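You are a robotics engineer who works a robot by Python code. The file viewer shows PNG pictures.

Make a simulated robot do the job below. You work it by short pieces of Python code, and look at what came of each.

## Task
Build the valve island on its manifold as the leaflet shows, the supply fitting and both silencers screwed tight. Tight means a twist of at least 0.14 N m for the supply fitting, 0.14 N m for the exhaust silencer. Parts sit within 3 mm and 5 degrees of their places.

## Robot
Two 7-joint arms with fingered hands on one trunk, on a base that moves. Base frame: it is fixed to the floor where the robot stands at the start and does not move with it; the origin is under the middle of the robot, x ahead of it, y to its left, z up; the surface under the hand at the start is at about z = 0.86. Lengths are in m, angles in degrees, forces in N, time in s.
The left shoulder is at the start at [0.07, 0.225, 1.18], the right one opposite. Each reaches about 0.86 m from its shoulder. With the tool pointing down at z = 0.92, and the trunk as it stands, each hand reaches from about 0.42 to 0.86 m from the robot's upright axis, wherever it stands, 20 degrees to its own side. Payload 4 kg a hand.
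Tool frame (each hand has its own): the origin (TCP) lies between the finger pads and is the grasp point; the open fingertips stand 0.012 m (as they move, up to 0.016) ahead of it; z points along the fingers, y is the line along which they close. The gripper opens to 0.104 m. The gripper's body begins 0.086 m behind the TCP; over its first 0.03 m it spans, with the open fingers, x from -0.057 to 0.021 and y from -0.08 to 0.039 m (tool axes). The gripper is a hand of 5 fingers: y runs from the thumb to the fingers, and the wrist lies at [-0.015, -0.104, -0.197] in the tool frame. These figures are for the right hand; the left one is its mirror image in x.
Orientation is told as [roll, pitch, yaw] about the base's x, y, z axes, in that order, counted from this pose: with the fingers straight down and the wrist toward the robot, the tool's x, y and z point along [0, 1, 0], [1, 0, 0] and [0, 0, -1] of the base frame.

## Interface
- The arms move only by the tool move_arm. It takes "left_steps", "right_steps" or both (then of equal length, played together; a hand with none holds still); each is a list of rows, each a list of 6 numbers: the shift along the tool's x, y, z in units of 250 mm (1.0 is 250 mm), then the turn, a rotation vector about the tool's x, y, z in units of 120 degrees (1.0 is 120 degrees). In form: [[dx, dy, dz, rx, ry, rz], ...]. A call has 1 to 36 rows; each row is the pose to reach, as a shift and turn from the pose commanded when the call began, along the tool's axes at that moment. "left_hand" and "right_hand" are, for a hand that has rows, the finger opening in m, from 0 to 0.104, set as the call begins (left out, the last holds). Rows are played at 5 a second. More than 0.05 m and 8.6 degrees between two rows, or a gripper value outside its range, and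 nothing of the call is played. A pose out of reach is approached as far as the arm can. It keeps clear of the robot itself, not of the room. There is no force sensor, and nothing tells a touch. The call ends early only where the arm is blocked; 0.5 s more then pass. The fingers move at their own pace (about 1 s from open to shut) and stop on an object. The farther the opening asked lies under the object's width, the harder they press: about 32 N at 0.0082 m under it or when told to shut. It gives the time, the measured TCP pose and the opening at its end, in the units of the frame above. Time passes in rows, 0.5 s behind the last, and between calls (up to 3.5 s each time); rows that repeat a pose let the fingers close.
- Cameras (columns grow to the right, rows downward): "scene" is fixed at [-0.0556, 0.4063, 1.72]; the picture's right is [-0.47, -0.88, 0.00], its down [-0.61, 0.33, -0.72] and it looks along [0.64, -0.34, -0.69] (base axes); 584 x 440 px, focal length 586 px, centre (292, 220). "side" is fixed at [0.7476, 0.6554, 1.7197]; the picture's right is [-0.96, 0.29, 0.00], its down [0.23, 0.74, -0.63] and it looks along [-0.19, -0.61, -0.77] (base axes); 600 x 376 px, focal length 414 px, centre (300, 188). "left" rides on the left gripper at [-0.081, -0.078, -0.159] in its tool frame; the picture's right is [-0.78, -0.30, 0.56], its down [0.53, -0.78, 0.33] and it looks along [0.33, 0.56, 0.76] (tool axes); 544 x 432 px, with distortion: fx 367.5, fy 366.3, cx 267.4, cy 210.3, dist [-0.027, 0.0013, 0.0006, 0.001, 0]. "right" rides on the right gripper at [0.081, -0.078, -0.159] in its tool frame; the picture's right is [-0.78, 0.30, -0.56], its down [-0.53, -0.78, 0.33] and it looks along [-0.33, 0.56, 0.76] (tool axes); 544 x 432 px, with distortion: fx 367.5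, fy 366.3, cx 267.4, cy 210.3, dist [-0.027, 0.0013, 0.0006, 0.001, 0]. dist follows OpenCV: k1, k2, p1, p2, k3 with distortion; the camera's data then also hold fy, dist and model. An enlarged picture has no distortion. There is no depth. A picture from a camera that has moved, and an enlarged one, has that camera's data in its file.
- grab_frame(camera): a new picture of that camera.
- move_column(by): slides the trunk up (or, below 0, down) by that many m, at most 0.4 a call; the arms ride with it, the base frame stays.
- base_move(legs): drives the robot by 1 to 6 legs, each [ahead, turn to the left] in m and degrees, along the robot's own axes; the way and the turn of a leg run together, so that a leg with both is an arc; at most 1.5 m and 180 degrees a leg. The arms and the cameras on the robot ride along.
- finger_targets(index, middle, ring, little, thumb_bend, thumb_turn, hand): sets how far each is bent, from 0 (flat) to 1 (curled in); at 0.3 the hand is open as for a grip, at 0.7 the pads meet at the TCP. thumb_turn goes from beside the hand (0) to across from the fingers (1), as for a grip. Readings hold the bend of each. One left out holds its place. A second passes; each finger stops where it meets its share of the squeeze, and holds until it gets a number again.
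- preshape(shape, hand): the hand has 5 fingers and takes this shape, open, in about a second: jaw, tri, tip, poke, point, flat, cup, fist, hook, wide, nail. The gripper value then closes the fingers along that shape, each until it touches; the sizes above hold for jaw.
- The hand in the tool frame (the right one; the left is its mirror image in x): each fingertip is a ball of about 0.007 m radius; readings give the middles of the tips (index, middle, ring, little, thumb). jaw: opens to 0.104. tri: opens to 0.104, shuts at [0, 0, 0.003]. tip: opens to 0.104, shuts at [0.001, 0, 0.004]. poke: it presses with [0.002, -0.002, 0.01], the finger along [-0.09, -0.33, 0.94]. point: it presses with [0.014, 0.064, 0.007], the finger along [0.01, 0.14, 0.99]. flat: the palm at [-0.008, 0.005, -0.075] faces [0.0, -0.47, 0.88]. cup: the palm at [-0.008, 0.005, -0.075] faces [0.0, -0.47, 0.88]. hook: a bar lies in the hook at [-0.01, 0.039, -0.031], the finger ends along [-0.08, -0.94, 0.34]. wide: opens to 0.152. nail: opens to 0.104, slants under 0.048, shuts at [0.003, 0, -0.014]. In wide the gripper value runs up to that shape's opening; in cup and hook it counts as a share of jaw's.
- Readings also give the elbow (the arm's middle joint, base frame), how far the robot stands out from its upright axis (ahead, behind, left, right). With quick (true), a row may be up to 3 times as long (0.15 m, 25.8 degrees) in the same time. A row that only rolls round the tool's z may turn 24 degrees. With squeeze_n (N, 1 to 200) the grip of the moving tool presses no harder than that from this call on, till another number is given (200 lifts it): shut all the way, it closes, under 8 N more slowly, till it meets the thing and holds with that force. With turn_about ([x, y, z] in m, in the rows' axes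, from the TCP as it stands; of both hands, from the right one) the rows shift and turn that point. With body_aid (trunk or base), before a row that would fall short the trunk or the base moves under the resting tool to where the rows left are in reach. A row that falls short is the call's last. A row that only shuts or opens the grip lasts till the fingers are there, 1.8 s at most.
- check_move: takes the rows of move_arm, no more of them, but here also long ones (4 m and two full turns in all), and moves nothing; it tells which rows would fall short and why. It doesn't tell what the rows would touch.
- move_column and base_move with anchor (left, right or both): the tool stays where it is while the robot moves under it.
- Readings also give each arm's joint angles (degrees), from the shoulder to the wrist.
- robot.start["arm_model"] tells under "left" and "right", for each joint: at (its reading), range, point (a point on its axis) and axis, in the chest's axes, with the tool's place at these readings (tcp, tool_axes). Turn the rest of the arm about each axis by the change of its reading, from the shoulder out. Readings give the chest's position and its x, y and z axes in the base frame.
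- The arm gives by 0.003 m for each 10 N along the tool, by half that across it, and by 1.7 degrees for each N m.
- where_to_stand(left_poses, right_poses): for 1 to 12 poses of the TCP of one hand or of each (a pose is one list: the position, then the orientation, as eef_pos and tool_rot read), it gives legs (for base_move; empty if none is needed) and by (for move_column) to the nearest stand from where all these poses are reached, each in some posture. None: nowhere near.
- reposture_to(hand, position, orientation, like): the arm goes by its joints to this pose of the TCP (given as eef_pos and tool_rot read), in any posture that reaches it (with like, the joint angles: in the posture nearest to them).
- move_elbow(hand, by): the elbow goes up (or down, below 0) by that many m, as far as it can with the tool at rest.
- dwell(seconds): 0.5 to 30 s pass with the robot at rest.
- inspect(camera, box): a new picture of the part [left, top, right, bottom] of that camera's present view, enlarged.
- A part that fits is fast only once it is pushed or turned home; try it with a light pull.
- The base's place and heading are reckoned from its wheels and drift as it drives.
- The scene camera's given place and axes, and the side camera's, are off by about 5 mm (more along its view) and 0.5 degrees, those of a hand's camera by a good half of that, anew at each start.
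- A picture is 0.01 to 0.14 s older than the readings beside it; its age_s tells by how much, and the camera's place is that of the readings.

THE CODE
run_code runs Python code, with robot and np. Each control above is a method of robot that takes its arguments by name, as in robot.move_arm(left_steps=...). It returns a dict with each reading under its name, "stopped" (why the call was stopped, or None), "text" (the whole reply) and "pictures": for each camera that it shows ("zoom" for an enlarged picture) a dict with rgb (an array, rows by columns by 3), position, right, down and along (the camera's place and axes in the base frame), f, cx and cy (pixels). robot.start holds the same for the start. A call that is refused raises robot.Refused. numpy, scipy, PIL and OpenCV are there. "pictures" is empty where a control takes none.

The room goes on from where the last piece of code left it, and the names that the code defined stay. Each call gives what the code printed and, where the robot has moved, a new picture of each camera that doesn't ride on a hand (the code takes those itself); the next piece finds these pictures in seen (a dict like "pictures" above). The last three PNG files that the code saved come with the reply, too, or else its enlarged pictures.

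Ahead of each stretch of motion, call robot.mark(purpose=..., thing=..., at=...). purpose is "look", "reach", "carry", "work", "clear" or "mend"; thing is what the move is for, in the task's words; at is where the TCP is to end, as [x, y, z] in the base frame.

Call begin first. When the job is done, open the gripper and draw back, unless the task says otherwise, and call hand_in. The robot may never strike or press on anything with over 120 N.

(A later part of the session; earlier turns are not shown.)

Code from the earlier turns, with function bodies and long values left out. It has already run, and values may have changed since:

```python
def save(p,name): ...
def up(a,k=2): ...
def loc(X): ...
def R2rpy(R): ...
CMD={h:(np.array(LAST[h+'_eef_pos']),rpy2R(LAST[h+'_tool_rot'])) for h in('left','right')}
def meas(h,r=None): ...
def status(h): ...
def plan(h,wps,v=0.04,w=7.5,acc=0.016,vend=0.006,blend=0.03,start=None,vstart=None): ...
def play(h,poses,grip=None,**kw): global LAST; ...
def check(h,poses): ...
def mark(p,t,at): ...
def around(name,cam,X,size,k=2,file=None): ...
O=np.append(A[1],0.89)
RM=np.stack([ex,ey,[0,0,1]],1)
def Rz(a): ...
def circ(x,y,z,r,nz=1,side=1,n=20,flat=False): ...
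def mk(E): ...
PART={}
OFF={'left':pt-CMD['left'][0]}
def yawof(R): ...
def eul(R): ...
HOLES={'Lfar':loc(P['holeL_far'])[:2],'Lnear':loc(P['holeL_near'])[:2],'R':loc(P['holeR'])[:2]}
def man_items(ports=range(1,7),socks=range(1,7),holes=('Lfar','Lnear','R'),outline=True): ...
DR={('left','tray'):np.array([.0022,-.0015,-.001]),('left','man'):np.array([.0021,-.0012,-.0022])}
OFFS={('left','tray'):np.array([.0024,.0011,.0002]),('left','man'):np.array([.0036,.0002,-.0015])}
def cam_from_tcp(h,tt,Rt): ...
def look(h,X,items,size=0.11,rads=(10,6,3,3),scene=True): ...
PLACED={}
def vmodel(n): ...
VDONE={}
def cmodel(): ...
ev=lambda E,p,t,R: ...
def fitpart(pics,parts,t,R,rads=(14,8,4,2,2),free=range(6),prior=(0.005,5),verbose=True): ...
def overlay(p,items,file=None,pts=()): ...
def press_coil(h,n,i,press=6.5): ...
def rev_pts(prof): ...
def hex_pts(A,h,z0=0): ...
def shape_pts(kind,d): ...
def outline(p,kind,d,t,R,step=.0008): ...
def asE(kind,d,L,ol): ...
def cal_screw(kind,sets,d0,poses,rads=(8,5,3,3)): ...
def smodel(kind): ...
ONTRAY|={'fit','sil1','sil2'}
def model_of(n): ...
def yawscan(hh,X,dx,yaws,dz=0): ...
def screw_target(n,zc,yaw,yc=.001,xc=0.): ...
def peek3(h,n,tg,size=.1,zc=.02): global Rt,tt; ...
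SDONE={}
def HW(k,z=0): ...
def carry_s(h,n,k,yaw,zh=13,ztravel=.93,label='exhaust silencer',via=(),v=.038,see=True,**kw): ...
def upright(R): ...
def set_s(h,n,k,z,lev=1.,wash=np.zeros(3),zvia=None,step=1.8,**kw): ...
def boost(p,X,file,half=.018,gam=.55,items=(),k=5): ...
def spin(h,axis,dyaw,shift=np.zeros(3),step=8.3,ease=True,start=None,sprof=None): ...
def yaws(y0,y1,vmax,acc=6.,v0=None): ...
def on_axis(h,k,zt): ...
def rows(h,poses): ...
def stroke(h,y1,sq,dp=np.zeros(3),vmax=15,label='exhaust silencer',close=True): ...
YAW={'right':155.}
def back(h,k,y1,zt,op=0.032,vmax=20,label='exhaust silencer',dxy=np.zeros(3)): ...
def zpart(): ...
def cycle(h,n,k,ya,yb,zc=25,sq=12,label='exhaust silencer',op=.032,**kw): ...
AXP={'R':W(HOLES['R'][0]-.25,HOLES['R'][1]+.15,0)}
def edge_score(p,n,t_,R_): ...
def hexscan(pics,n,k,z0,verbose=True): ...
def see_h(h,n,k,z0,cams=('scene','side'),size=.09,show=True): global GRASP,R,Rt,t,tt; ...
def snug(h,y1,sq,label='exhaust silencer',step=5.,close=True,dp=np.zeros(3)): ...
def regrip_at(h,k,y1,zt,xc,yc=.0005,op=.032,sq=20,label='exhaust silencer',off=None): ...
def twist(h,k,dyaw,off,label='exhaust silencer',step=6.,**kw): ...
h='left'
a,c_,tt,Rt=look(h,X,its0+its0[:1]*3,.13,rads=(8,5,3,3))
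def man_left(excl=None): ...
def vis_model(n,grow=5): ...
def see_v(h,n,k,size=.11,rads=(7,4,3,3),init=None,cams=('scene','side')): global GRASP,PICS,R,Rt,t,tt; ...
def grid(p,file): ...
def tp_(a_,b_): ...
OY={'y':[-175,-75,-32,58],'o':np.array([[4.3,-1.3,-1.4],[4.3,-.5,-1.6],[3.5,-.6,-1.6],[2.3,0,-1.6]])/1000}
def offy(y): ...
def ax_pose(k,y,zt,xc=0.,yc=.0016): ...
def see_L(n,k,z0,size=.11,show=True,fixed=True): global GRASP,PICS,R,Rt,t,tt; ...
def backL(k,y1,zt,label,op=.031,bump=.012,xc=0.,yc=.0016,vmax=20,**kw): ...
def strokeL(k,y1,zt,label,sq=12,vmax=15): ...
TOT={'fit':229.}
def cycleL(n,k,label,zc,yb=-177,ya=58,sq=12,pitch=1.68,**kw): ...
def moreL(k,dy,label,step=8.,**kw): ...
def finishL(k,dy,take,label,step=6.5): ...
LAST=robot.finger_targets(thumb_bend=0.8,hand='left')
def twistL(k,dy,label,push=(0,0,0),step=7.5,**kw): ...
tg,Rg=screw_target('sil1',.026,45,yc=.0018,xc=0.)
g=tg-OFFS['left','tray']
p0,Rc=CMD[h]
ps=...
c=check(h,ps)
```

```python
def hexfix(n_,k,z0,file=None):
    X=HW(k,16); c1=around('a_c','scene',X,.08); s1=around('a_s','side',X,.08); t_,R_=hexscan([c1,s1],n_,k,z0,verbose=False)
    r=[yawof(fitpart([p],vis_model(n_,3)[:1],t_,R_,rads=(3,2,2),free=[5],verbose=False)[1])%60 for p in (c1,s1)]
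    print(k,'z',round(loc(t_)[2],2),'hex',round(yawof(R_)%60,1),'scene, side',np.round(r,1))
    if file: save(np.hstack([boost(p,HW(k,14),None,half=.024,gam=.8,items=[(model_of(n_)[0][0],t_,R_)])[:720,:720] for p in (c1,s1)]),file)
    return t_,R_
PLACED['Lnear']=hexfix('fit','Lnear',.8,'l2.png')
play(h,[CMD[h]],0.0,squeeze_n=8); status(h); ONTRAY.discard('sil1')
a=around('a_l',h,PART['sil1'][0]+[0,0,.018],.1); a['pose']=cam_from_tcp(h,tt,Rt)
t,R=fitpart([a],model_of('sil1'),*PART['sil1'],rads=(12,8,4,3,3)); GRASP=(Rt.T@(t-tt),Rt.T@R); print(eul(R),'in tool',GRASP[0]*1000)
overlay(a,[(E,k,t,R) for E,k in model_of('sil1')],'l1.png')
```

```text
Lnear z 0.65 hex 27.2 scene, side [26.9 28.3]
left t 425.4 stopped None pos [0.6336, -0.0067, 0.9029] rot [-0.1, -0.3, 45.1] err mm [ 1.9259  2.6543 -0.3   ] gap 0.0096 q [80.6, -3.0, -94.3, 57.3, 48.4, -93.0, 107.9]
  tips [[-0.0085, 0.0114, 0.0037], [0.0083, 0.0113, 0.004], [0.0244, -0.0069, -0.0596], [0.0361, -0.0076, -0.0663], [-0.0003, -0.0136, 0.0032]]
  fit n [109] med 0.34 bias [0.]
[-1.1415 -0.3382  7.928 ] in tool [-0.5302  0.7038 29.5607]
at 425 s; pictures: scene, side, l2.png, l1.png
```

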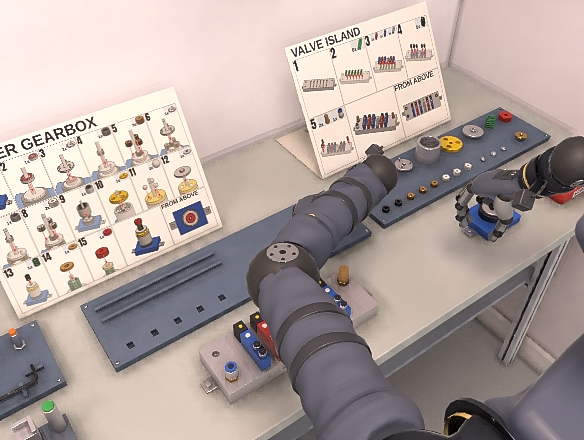

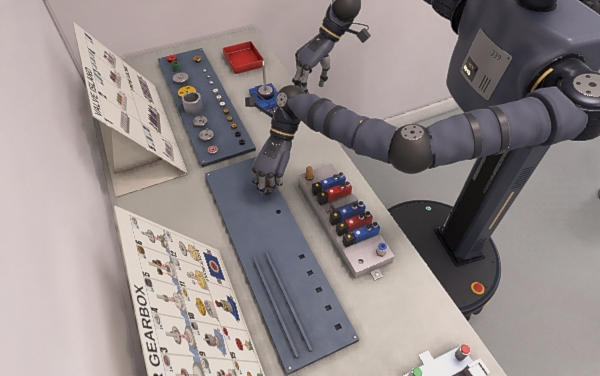

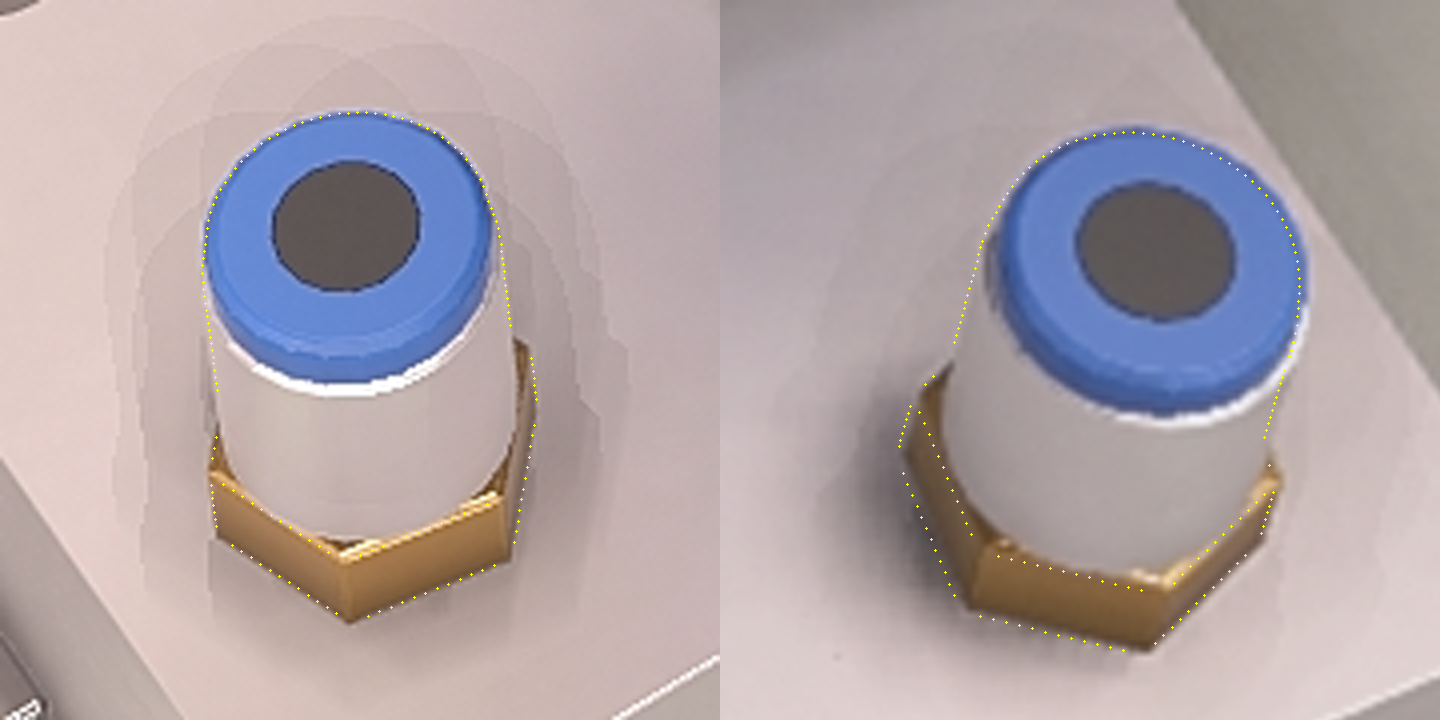

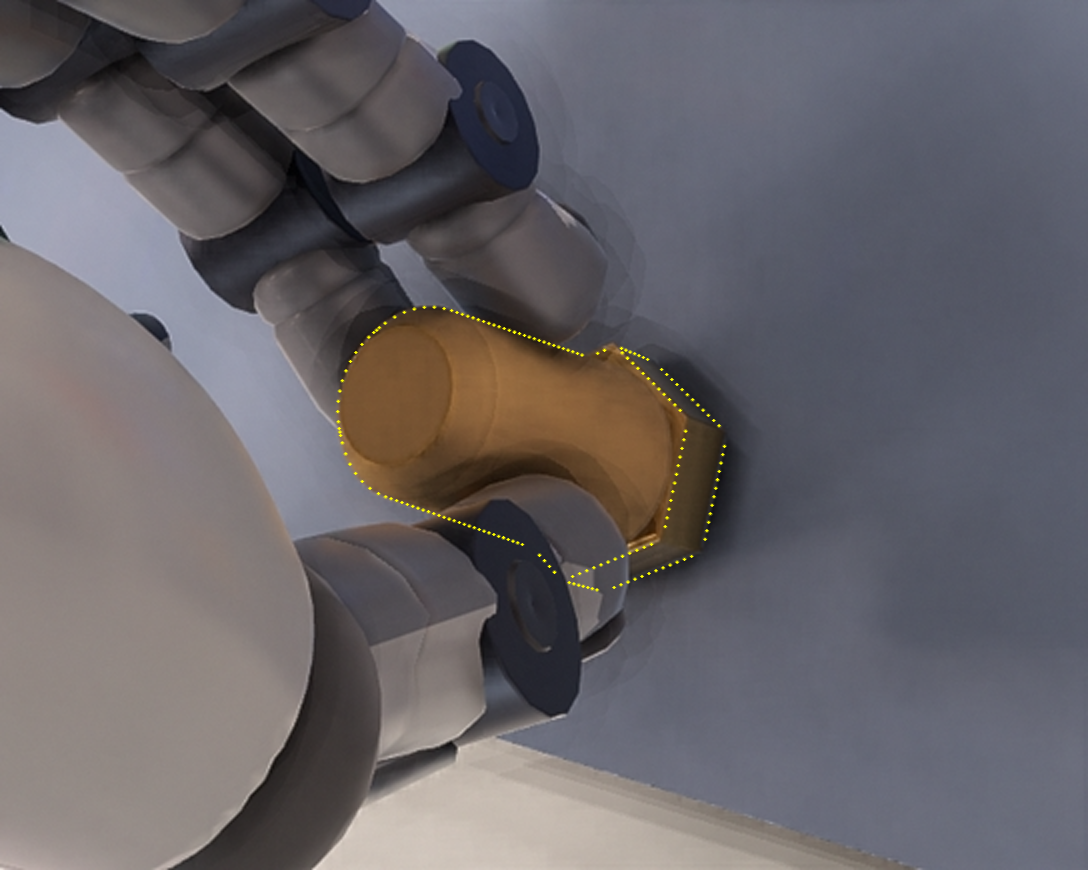

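```python
OFFS['left','man']=np.array([2.1,-.2,-1.7])/1000
GRASP=(GRASP[0]-[0,0,.0004],Rt.T@Rz(yawof(R))); 
carry_s(h,'sil1','Lfar',58,zh=12.5,ztravel=.955,label='exhaust silencer',v=.04)
```

```text
left t 428.8 stopped None pos [0.4875, 0.2606, 0.9327] rot [0.1, -0.2, 58.5] err mm [ 1.4677  0.936  -0.6594] gap 0.0101 q [74.4, 48.4, -84.8, 116.5, 46.6, -109.8, 121.0]
  tips [[-0.0085, 0.0114, 0.0037], [0.0083, 0.0113, 0.004], [0.0245, -0.0043, -0.0662], [0.0373, -0.0046, -0.0701], [-0.0003, -0.0136, 0.0032]]
  cam n [9, 35, 9, 9, 9, 45, 62, 72] med 0.57 shift [-1.2 -0.2 -2.1] [ 0.02  0.04 -0.16]
tcp map [0.4889 0.2595 0.9285] [ 0.5 -0.3 58.3] -reading [ 1.4 -1.1 -4.2] -cmd [ 2.8 -0.1 -4.9]
  fit n [137, 0, 14] med 0.37 bias [0. 0. 0.]
at [0.824  0.2577 9.0143] lean x,y [-0.4775  1.5189] hex 23.0 | in tool [-0.5313  0.9459 29.4825] change [-0.0012  0.242   0.3218] [ 0.9572 -1.4946 -1.8098]
at 429 s; pictures: scene, side, l1.png, l2.png, l3.png
```

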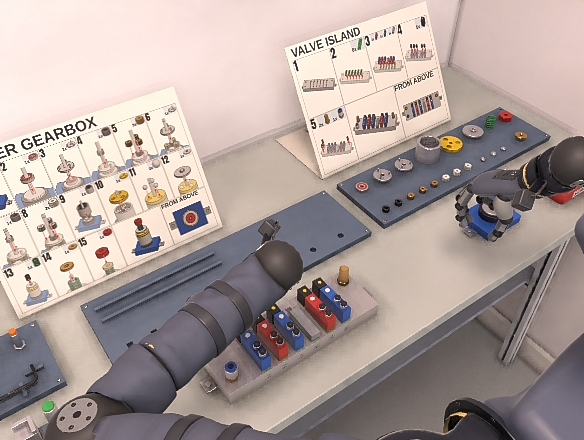

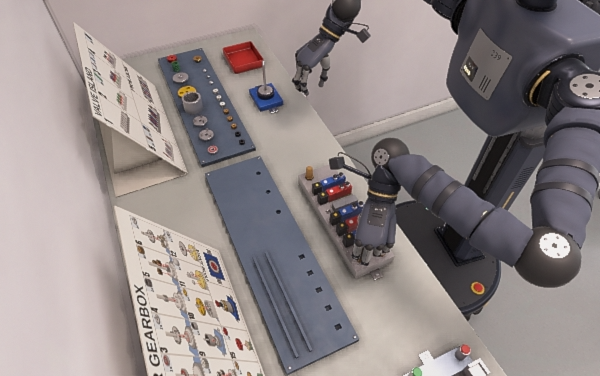

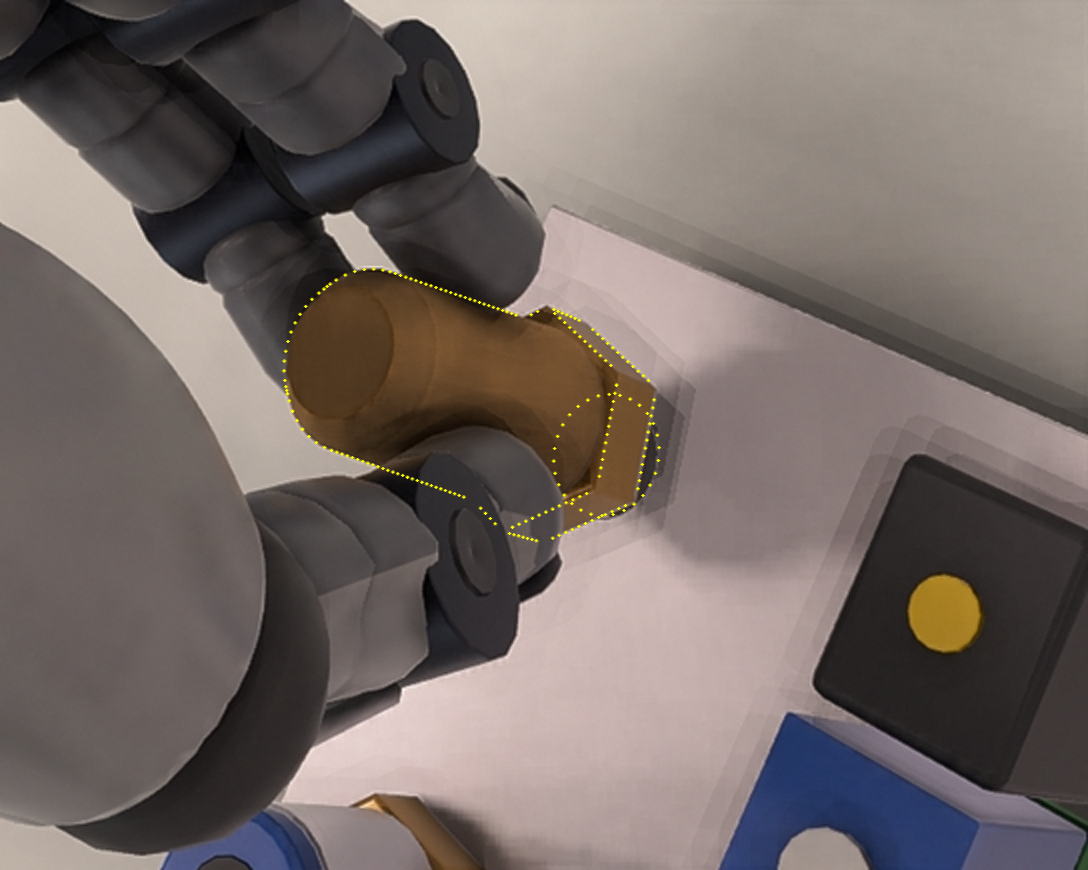

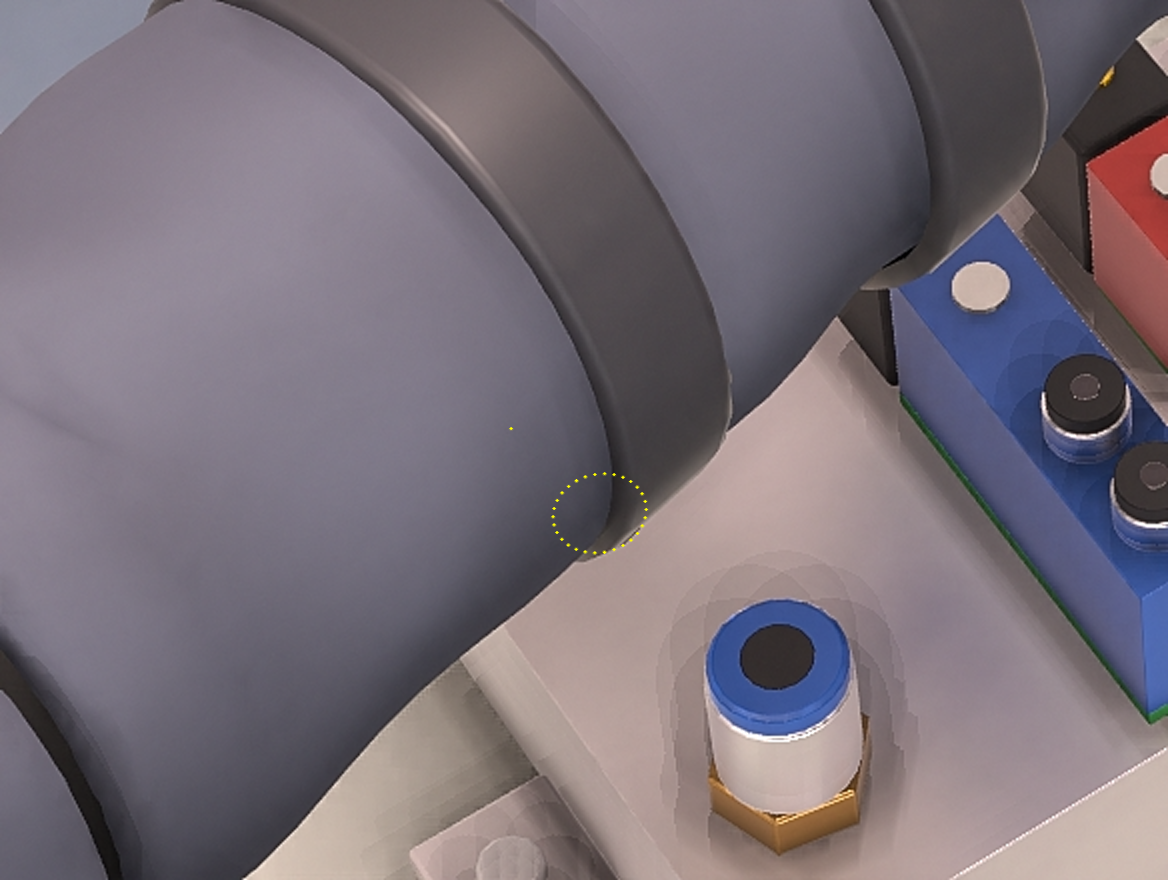

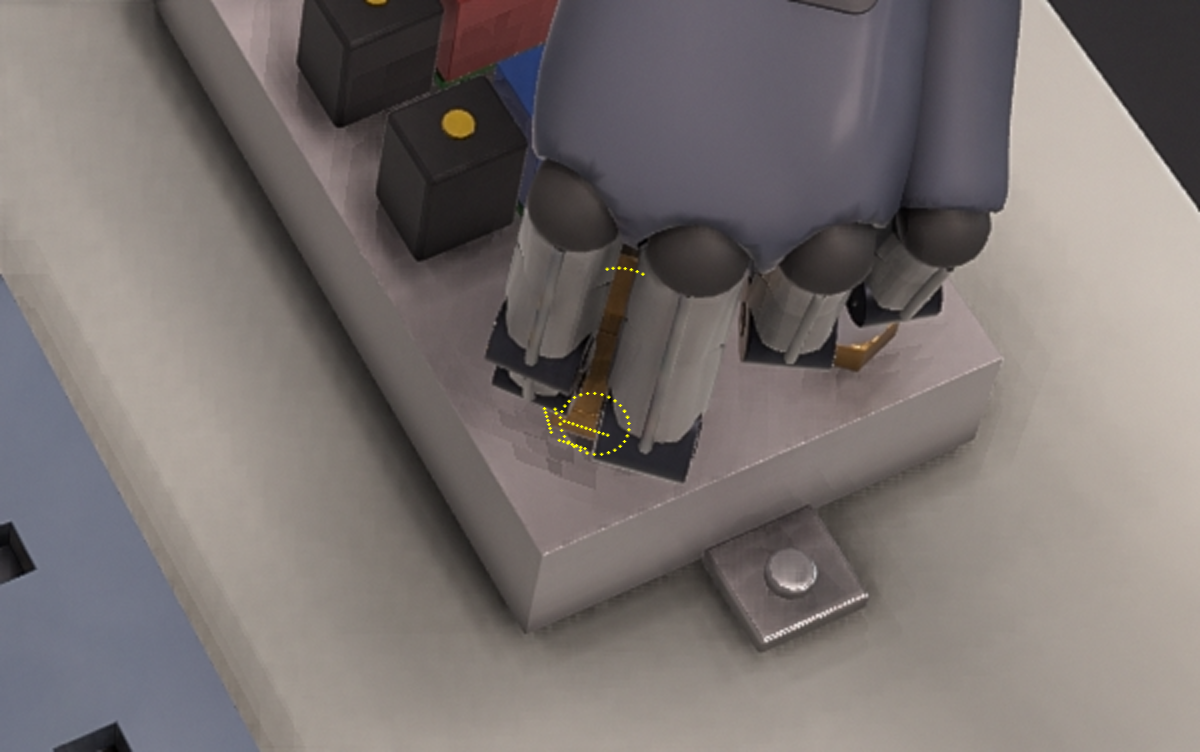

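```python
DR['left','man']=np.array([1.8,-1.4,-2.0])/1000
def man_left2(excl=None):
    it=man_items(ports=[],socks=[],holes=[k for k in ('Lnear','Lfar') if k not in SDONE]); it=it+it
    it+=[(E,kk)+PLACED['C1'] for E,kk in cmodel()]+[(E,kk)+PLACED['V1'] for E,kk in vmodel(VDONE[1])][:1]
    return it+[(E,kk)+PLACED[k] for k,n_ in SDONE.items() if k!='R' for E,kk in model_of(n_)]
man_all=man_left2
see_v(h,'sil1','Lfar',size=.15,cams=()); overlay(PICS[0],man_all()+[(E,kk,t,R) for E,kk in model_of('sil1')],'l1.png'); overlay(PICS[2],[(E,kk,t,R) for E,kk in model_of('sil1')],'l3.png')
```

```text
cam n [9, 42, 9, 42, 81, 20, 47, 106, 20, 63, 63, 89, 20, 83, 77] med 0.35 shift [-0.6  0.7 -1.8] [-0.32 -0.07 -0.15]
tcp map [0.4887 0.2599 0.9289] [ 0.2 -0.1 58.4] -reading [ 1.2 -0.7 -3.8] -cmd [ 2.7  0.2 -4.5]
  fit n [146] med 0.36 bias [0.]
at [0.7372 1.1694 7.8594] lean x,y [-0.8001  2.6979] hex 22.9 | in tool [-0.081   1.4945 31.0071] change [0.4503 0.5486 1.5246] [ 0.4707 -0.721   0.1027]
at 429 s; pictures: l2.png, l1.png, l3.png
```

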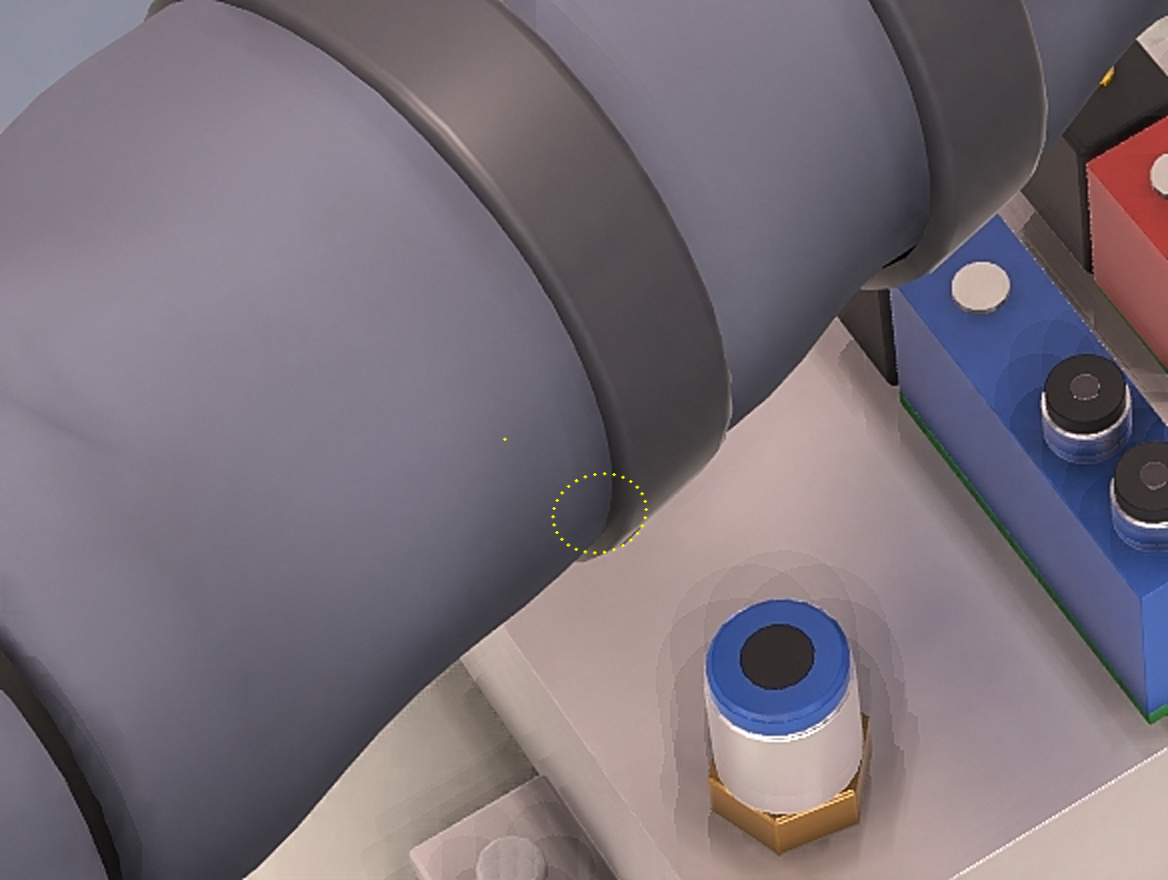

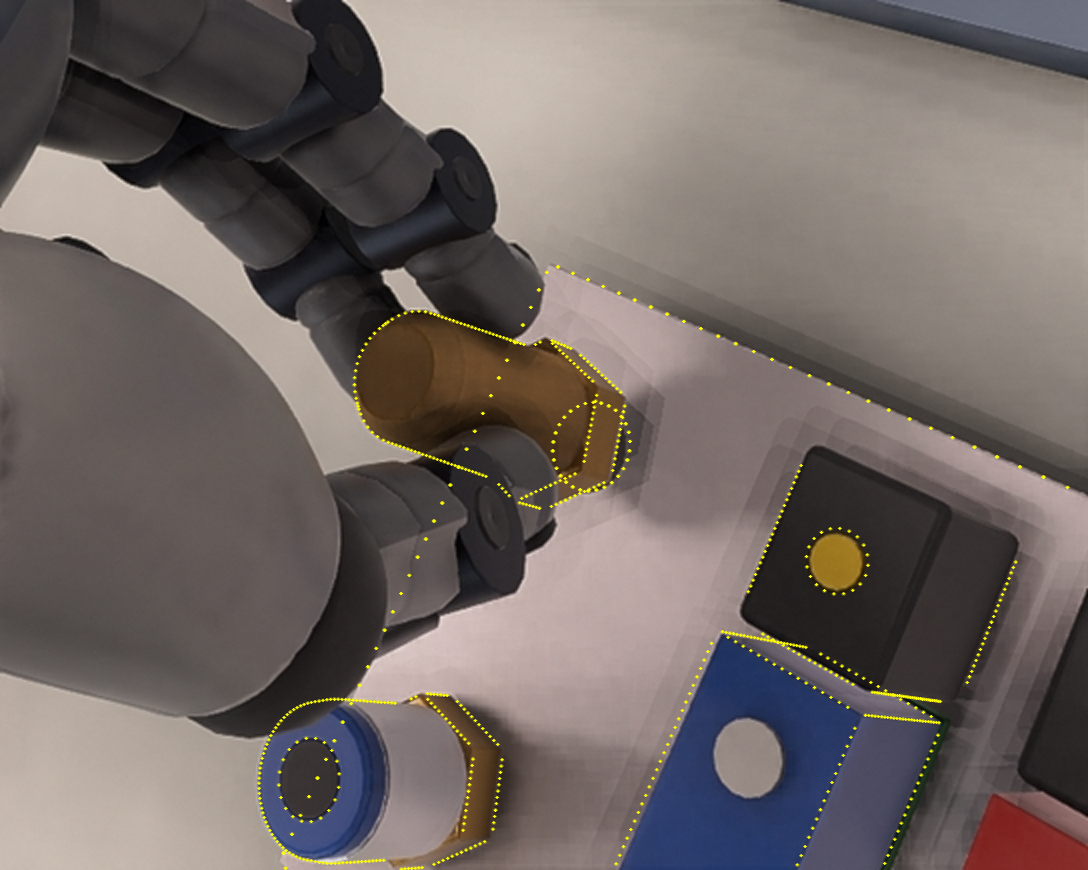

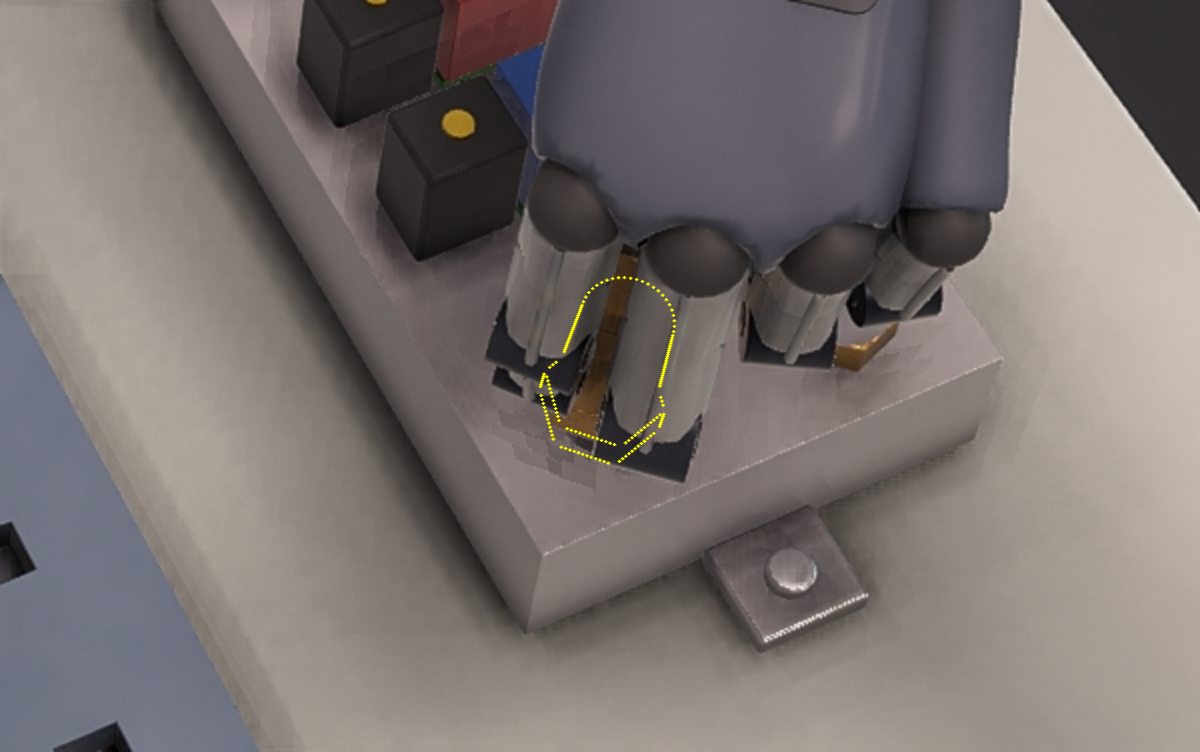

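```python
import inspect as _i
print(OY, AXP, YAW, TOT, OFF, GRASP if 'GRASP' in globals() else None)
print(CMD['left'][0], R2rpy(CMD['left'][1]), meas('left')[0], loc(t), R2rpy(R))
```

```text
{'y': [-175, -75, -32, 58], 'o': array([[ 0.0027, -0.0003, -0.002 ],
       [ 0.0037, -0.0005, -0.002 ],
       [ 0.0034, -0.0006, -0.002 ],
       [ 0.003 , -0.0006, -0.0027]])} {'R': array([ 0.5238, -0.0077,  0.89  ]), 'Lnear': array([0.4373, 0.2532, 0.89  ]), 'Lfar': array([0.489, 0.26 , 0.89 ])} {'right': -18, 'left': -34} {'fit': 1070} {'left': array([ 0.0027,  0.0002, -0.0045]), 'right': array([0.0014, 0.0015, 0.0012])} (array([-0.0001,  0.0015,  0.031 ]), array([[-0.5801,  0.8134,  0.0447],
       [ 0.8146,  0.5793,  0.0293],
       [-0.0021,  0.0534, -0.9986]]))
[0.486  0.2597 0.9334] [-0.0453 -0.1585 58.0932] [0.4875 0.2606 0.9327] [41.8707 53.5322  7.8594] [179.9482   2.8147 112.8962]
at 429 s; pictures: none, as the robot has not moved
```

```python
h,n,k='left','sil1','Lfar'
X=HW(k,20); a,c_,tt,Rt=look(h,X,man_all(k),.11,rads=(8,5,3,3)); s_=around('a_s','side',X,.09)
print(HOLES[k], 'tcp loc',loc(tt)-[*HOLES[k],0], 'reading loc', loc(meas(h)[0])-[*HOLES[k],0])
t1=t+[0,0,.003]
for pics in ([a],[a,s_],[a,c_],[a,c_,s_]):
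    t_,R_=fitpart(pics,vis_model(n),t1,R,rads=(7,4,3,3)); ax=RM.T@R_[:,2]
    print([p['cam'] for p in pics],loc(t_)-[*HOLES[k],0],np.degrees(ax[:2]),round(yawof(R_),1))
save(np.hstack([boost(p,HW(k,20),None,half=.035,gam=.7,items=[(model_of(n)[0][0],t_,R_),(mk(circ(*HOLES[k],0,6.45,flat=True,n=30)),O,RM)])[:760,:760] for p in (c_,s_)]),'l1.png')
boost(a,HW(k,15),'l2.png',half=.035,gam=.7,items=[(model_of(n)[0][0],t_,R_),(mk(circ(*HOLES[k],0,6.45,flat=True,n=30)),O,RM)])
```

```text
cam n [8, 32, 8, 32, 67, 20, 18, 46, 63, 63, 90, 20, 82, 76] med 0.33 shift [-0.4  0.5 -1.3] [-0.16 -0.02 -0.13]
tcp map [0.4887 0.2599 0.9289] [ 0.4 -0.2 58.4] -reading [ 1.2 -0.7 -3.8] -cmd [ 2.7  0.2 -4.5]
[41.1335 52.3628] tcp loc [-0.1862 -0.0604 38.8788] reading loc [-1.2988  0.7843 42.7   ]
  fit n [141] med 0.33 bias [0.]
['left'] [0.7366 0.8829 8.6553] [-0.6549  2.2193] 23.0
  fit n [140, 13] med 0.29 bias [0. 0.]
['left', 'side'] [0.7439 0.5618 9.3375] [-0.5226  1.7486] 23.1
  fit n [141, 0] med 0.32 bias [0. 0.]
['left', 'scene'] [0.7366 0.8829 8.6553] [-0.6549  2.2193] 23.0
  fit n [140, 0, 13] med 0.29 bias [0. 0. 0.]
['left', 'scene', 'side'] [0.7439 0.5618 9.3375] [-0.5226  1.7486] 23.1
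Traceback (most recent call last):
  File "code202", line 9, in <module>
    save(np.hstack([boost(p,HW(k,20),None,half=.035,gam=.7,items=[(model_of(n)[0][0],t_,R_),(mk(circ(*HOLES[k],0,6.45,flat=True,n=30)),O,RM)])[:760,:760] for p in (c_,s_)]),'l1.png')
         ~~~~~~~~~^^^^^^^^^^^^^^^^^^^^^^^^^^^^^^^^^^^^^^^^^^^^^^^^^^^^^^^^^^^^^^^^^^^^^^^^^^^^^^^^^^^^^^^^^^^^^^^^^^^^^^^^^^^^^^^^^^^^^^^^^^^^^^^^^^^^^^^^^^^^^^^^^^^^^^^^^^
ValueError: all the input array dimensions except for the concatenation axis must match exactly, but along dimension 0, the array at index 0 has size 760 and the array at index 1 has size 752
at 429 s; pictures: 1925_zoom.png, 1927_zoom.png, 1929_zoom.png
```

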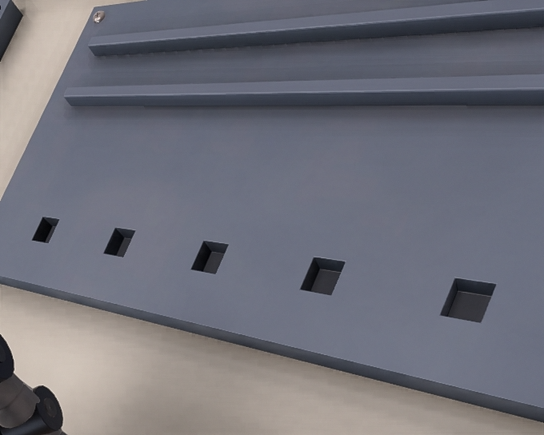

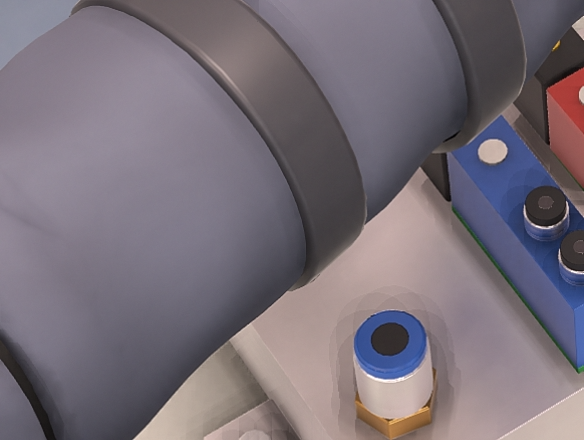

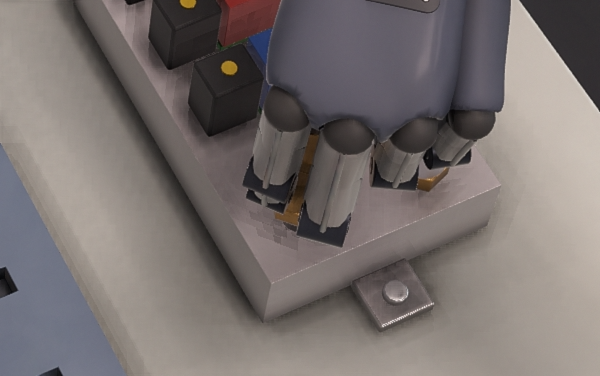

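```python
boost(a,HW(k,15),'l2.png',half=.04,gam=.7,items=[(model_of(n)[0][0],t_,R_),(mk(circ(*HOLES[k],0,6.45,flat=True,n=30)),O,RM)])
boost(s_,HW(k,15),'l1.png',half=.03,gam=.7,items=[(model_of(n)[0][0],t_,R_),(mk(circ(*HOLES[k],0,6.45,flat=True,n=30)),O,RM)])
b=robot.grab_frame(camera='left')['pictures']['left']; save(up(b['rgb'],2),'l3.png')
print(a['position'],a['along'])
```

```text
[0.5156 0.1522 1.0909] [ 0.0068  0.65   -0.7599]
at 429 s; pictures: l2.png, l1.png, l3.png
```

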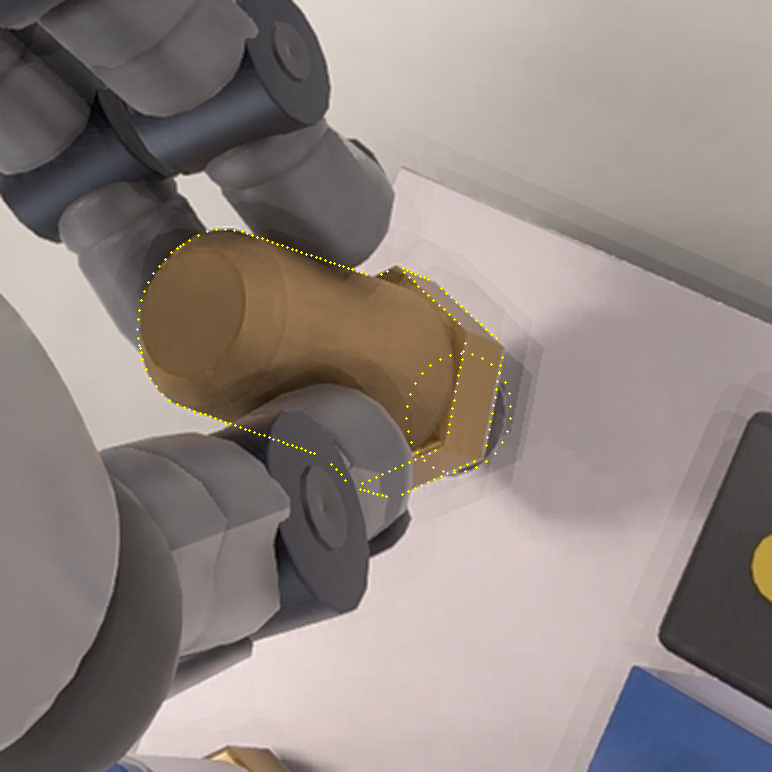

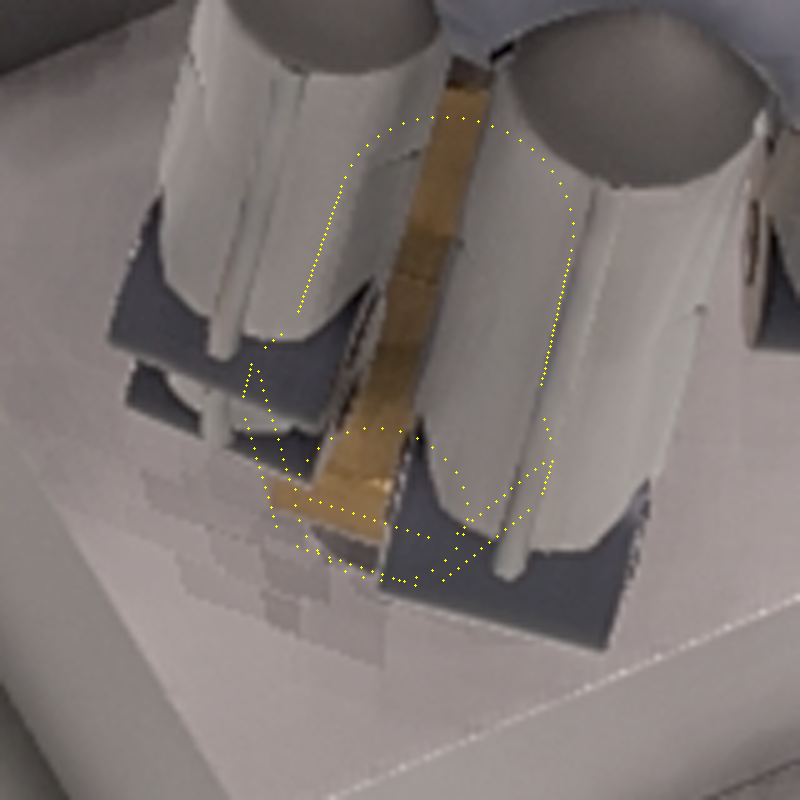

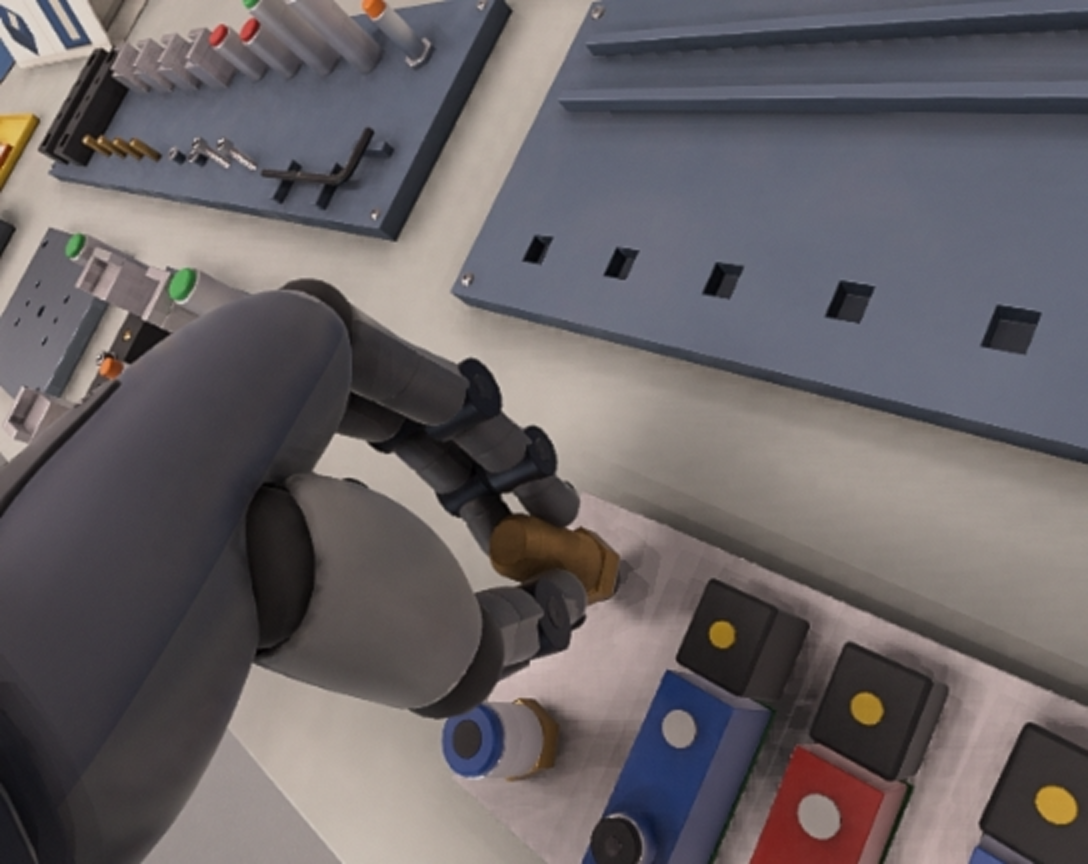

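```python
dirn=(np.array(a['position'])-t_); dirn/=np.linalg.norm(dirn)
t2,R2=fitpart([a,s_,s_,s_],vis_model(n,8),t_+dirn*.0026,R_,rads=(4,3,3)); ax=RM.T@R2[:,2]
print(loc(t2)-[*HOLES[k],0],np.degrees(ax[:2]),round(yawof(R2),1))
boost(a,HW(k,15),'l2.png',half=.04,gam=.7,items=[(model_of(n)[0][0],t2,R2),(mk(circ(*HOLES[k],0,6.45,flat=True,n=30)),O,RM)])
boost(s_,HW(k,15),'l1.png',half=.03,gam=.7,items=[(model_of(n)[0][0],t2,R2),(mk(circ(*HOLES[k],0,6.45,flat=True,n=30)),O,RM)]);
```

```text
fit n [139, 21, 21, 21] med 0.53 bias [0. 0. 0. 0.]
[ 0.7601 -0.5036 11.2867] [-0.1931  0.5714] 22.9
at 429 s; pictures: l2.png, l1.png
```

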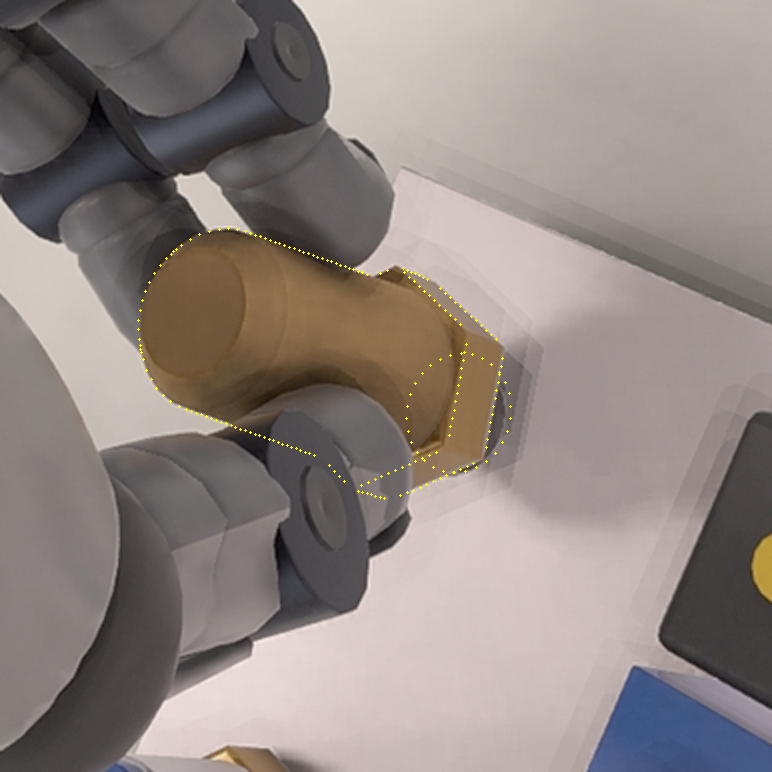

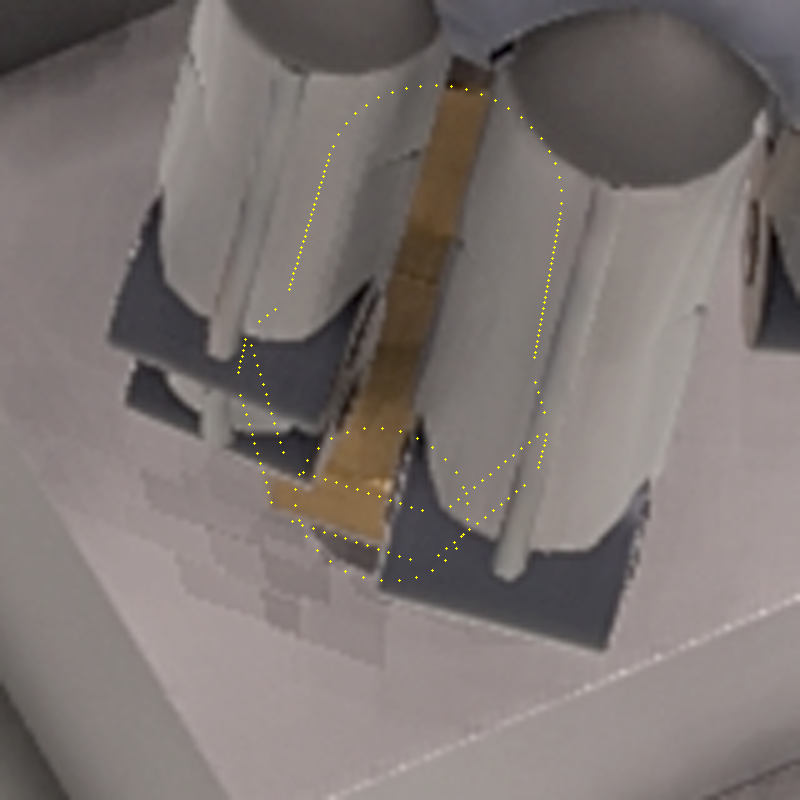

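```python
t,R=t2,R2; OFF[h]=np.array([.0028,-.0004,-.0027]); tt_=CMD[h][0]+OFF[h]; GRASP=(Rt.T@(t-tt_),Rt.T@R); print(GRASP[0]*1000)
mark('carry','exhaust silencer',CMD[h][0]-[0,0,.0063]); YAW['left']=58
set_s(h,n,k,5.0,lev=.5,zvia=9.5,step=1.6)
```

```text
[-0.7634  0.636  29.3708]
left t 430.1 stopped None pos [0.4859, 0.2595, 0.9286] rot [0.1, -0.2, 58.5] err mm [ 0.6325 -0.4546  1.5271] gap 0.0104 q [73.9, 48.5, -85.1, 116.7, 46.1, -109.6, 121.3]
  tips [[-0.0088, 0.0096, 0.0038], [0.0083, 0.0113, 0.004], [0.0245, -0.0043, -0.0662], [0.0373, -0.0046, -0.0701], [-0.0003, -0.0136, 0.0032]]
  cam n [29, 29, 70, 20, 19, 37, 57, 57, 86, 20, 84, 78] med 0.31 shift [-0.5  1.6 -1.2] [-0.26 -0.03 -0.11]
tcp map [0.4869 0.2601 0.9245] [ 0.3 -0.1 58.4] -reading [ 1.   0.6 -4.1] -cmd [ 1.6  0.1 -2.6]
  fit n [140, 0, 18] med 0.43 bias [0. 0. 0.]
at [-0.744   0.3331  6.4598] lean x,y [-1.2126  0.6112] hex 21.9 | in tool [-1.1145  0.7246 28.0391] change [-0.3511  0.0886 -1.3318] [-0.7043 -0.7627  0.9461]
at 430 s; pictures: scene, side, l1.png, l2.png, l3.png
```

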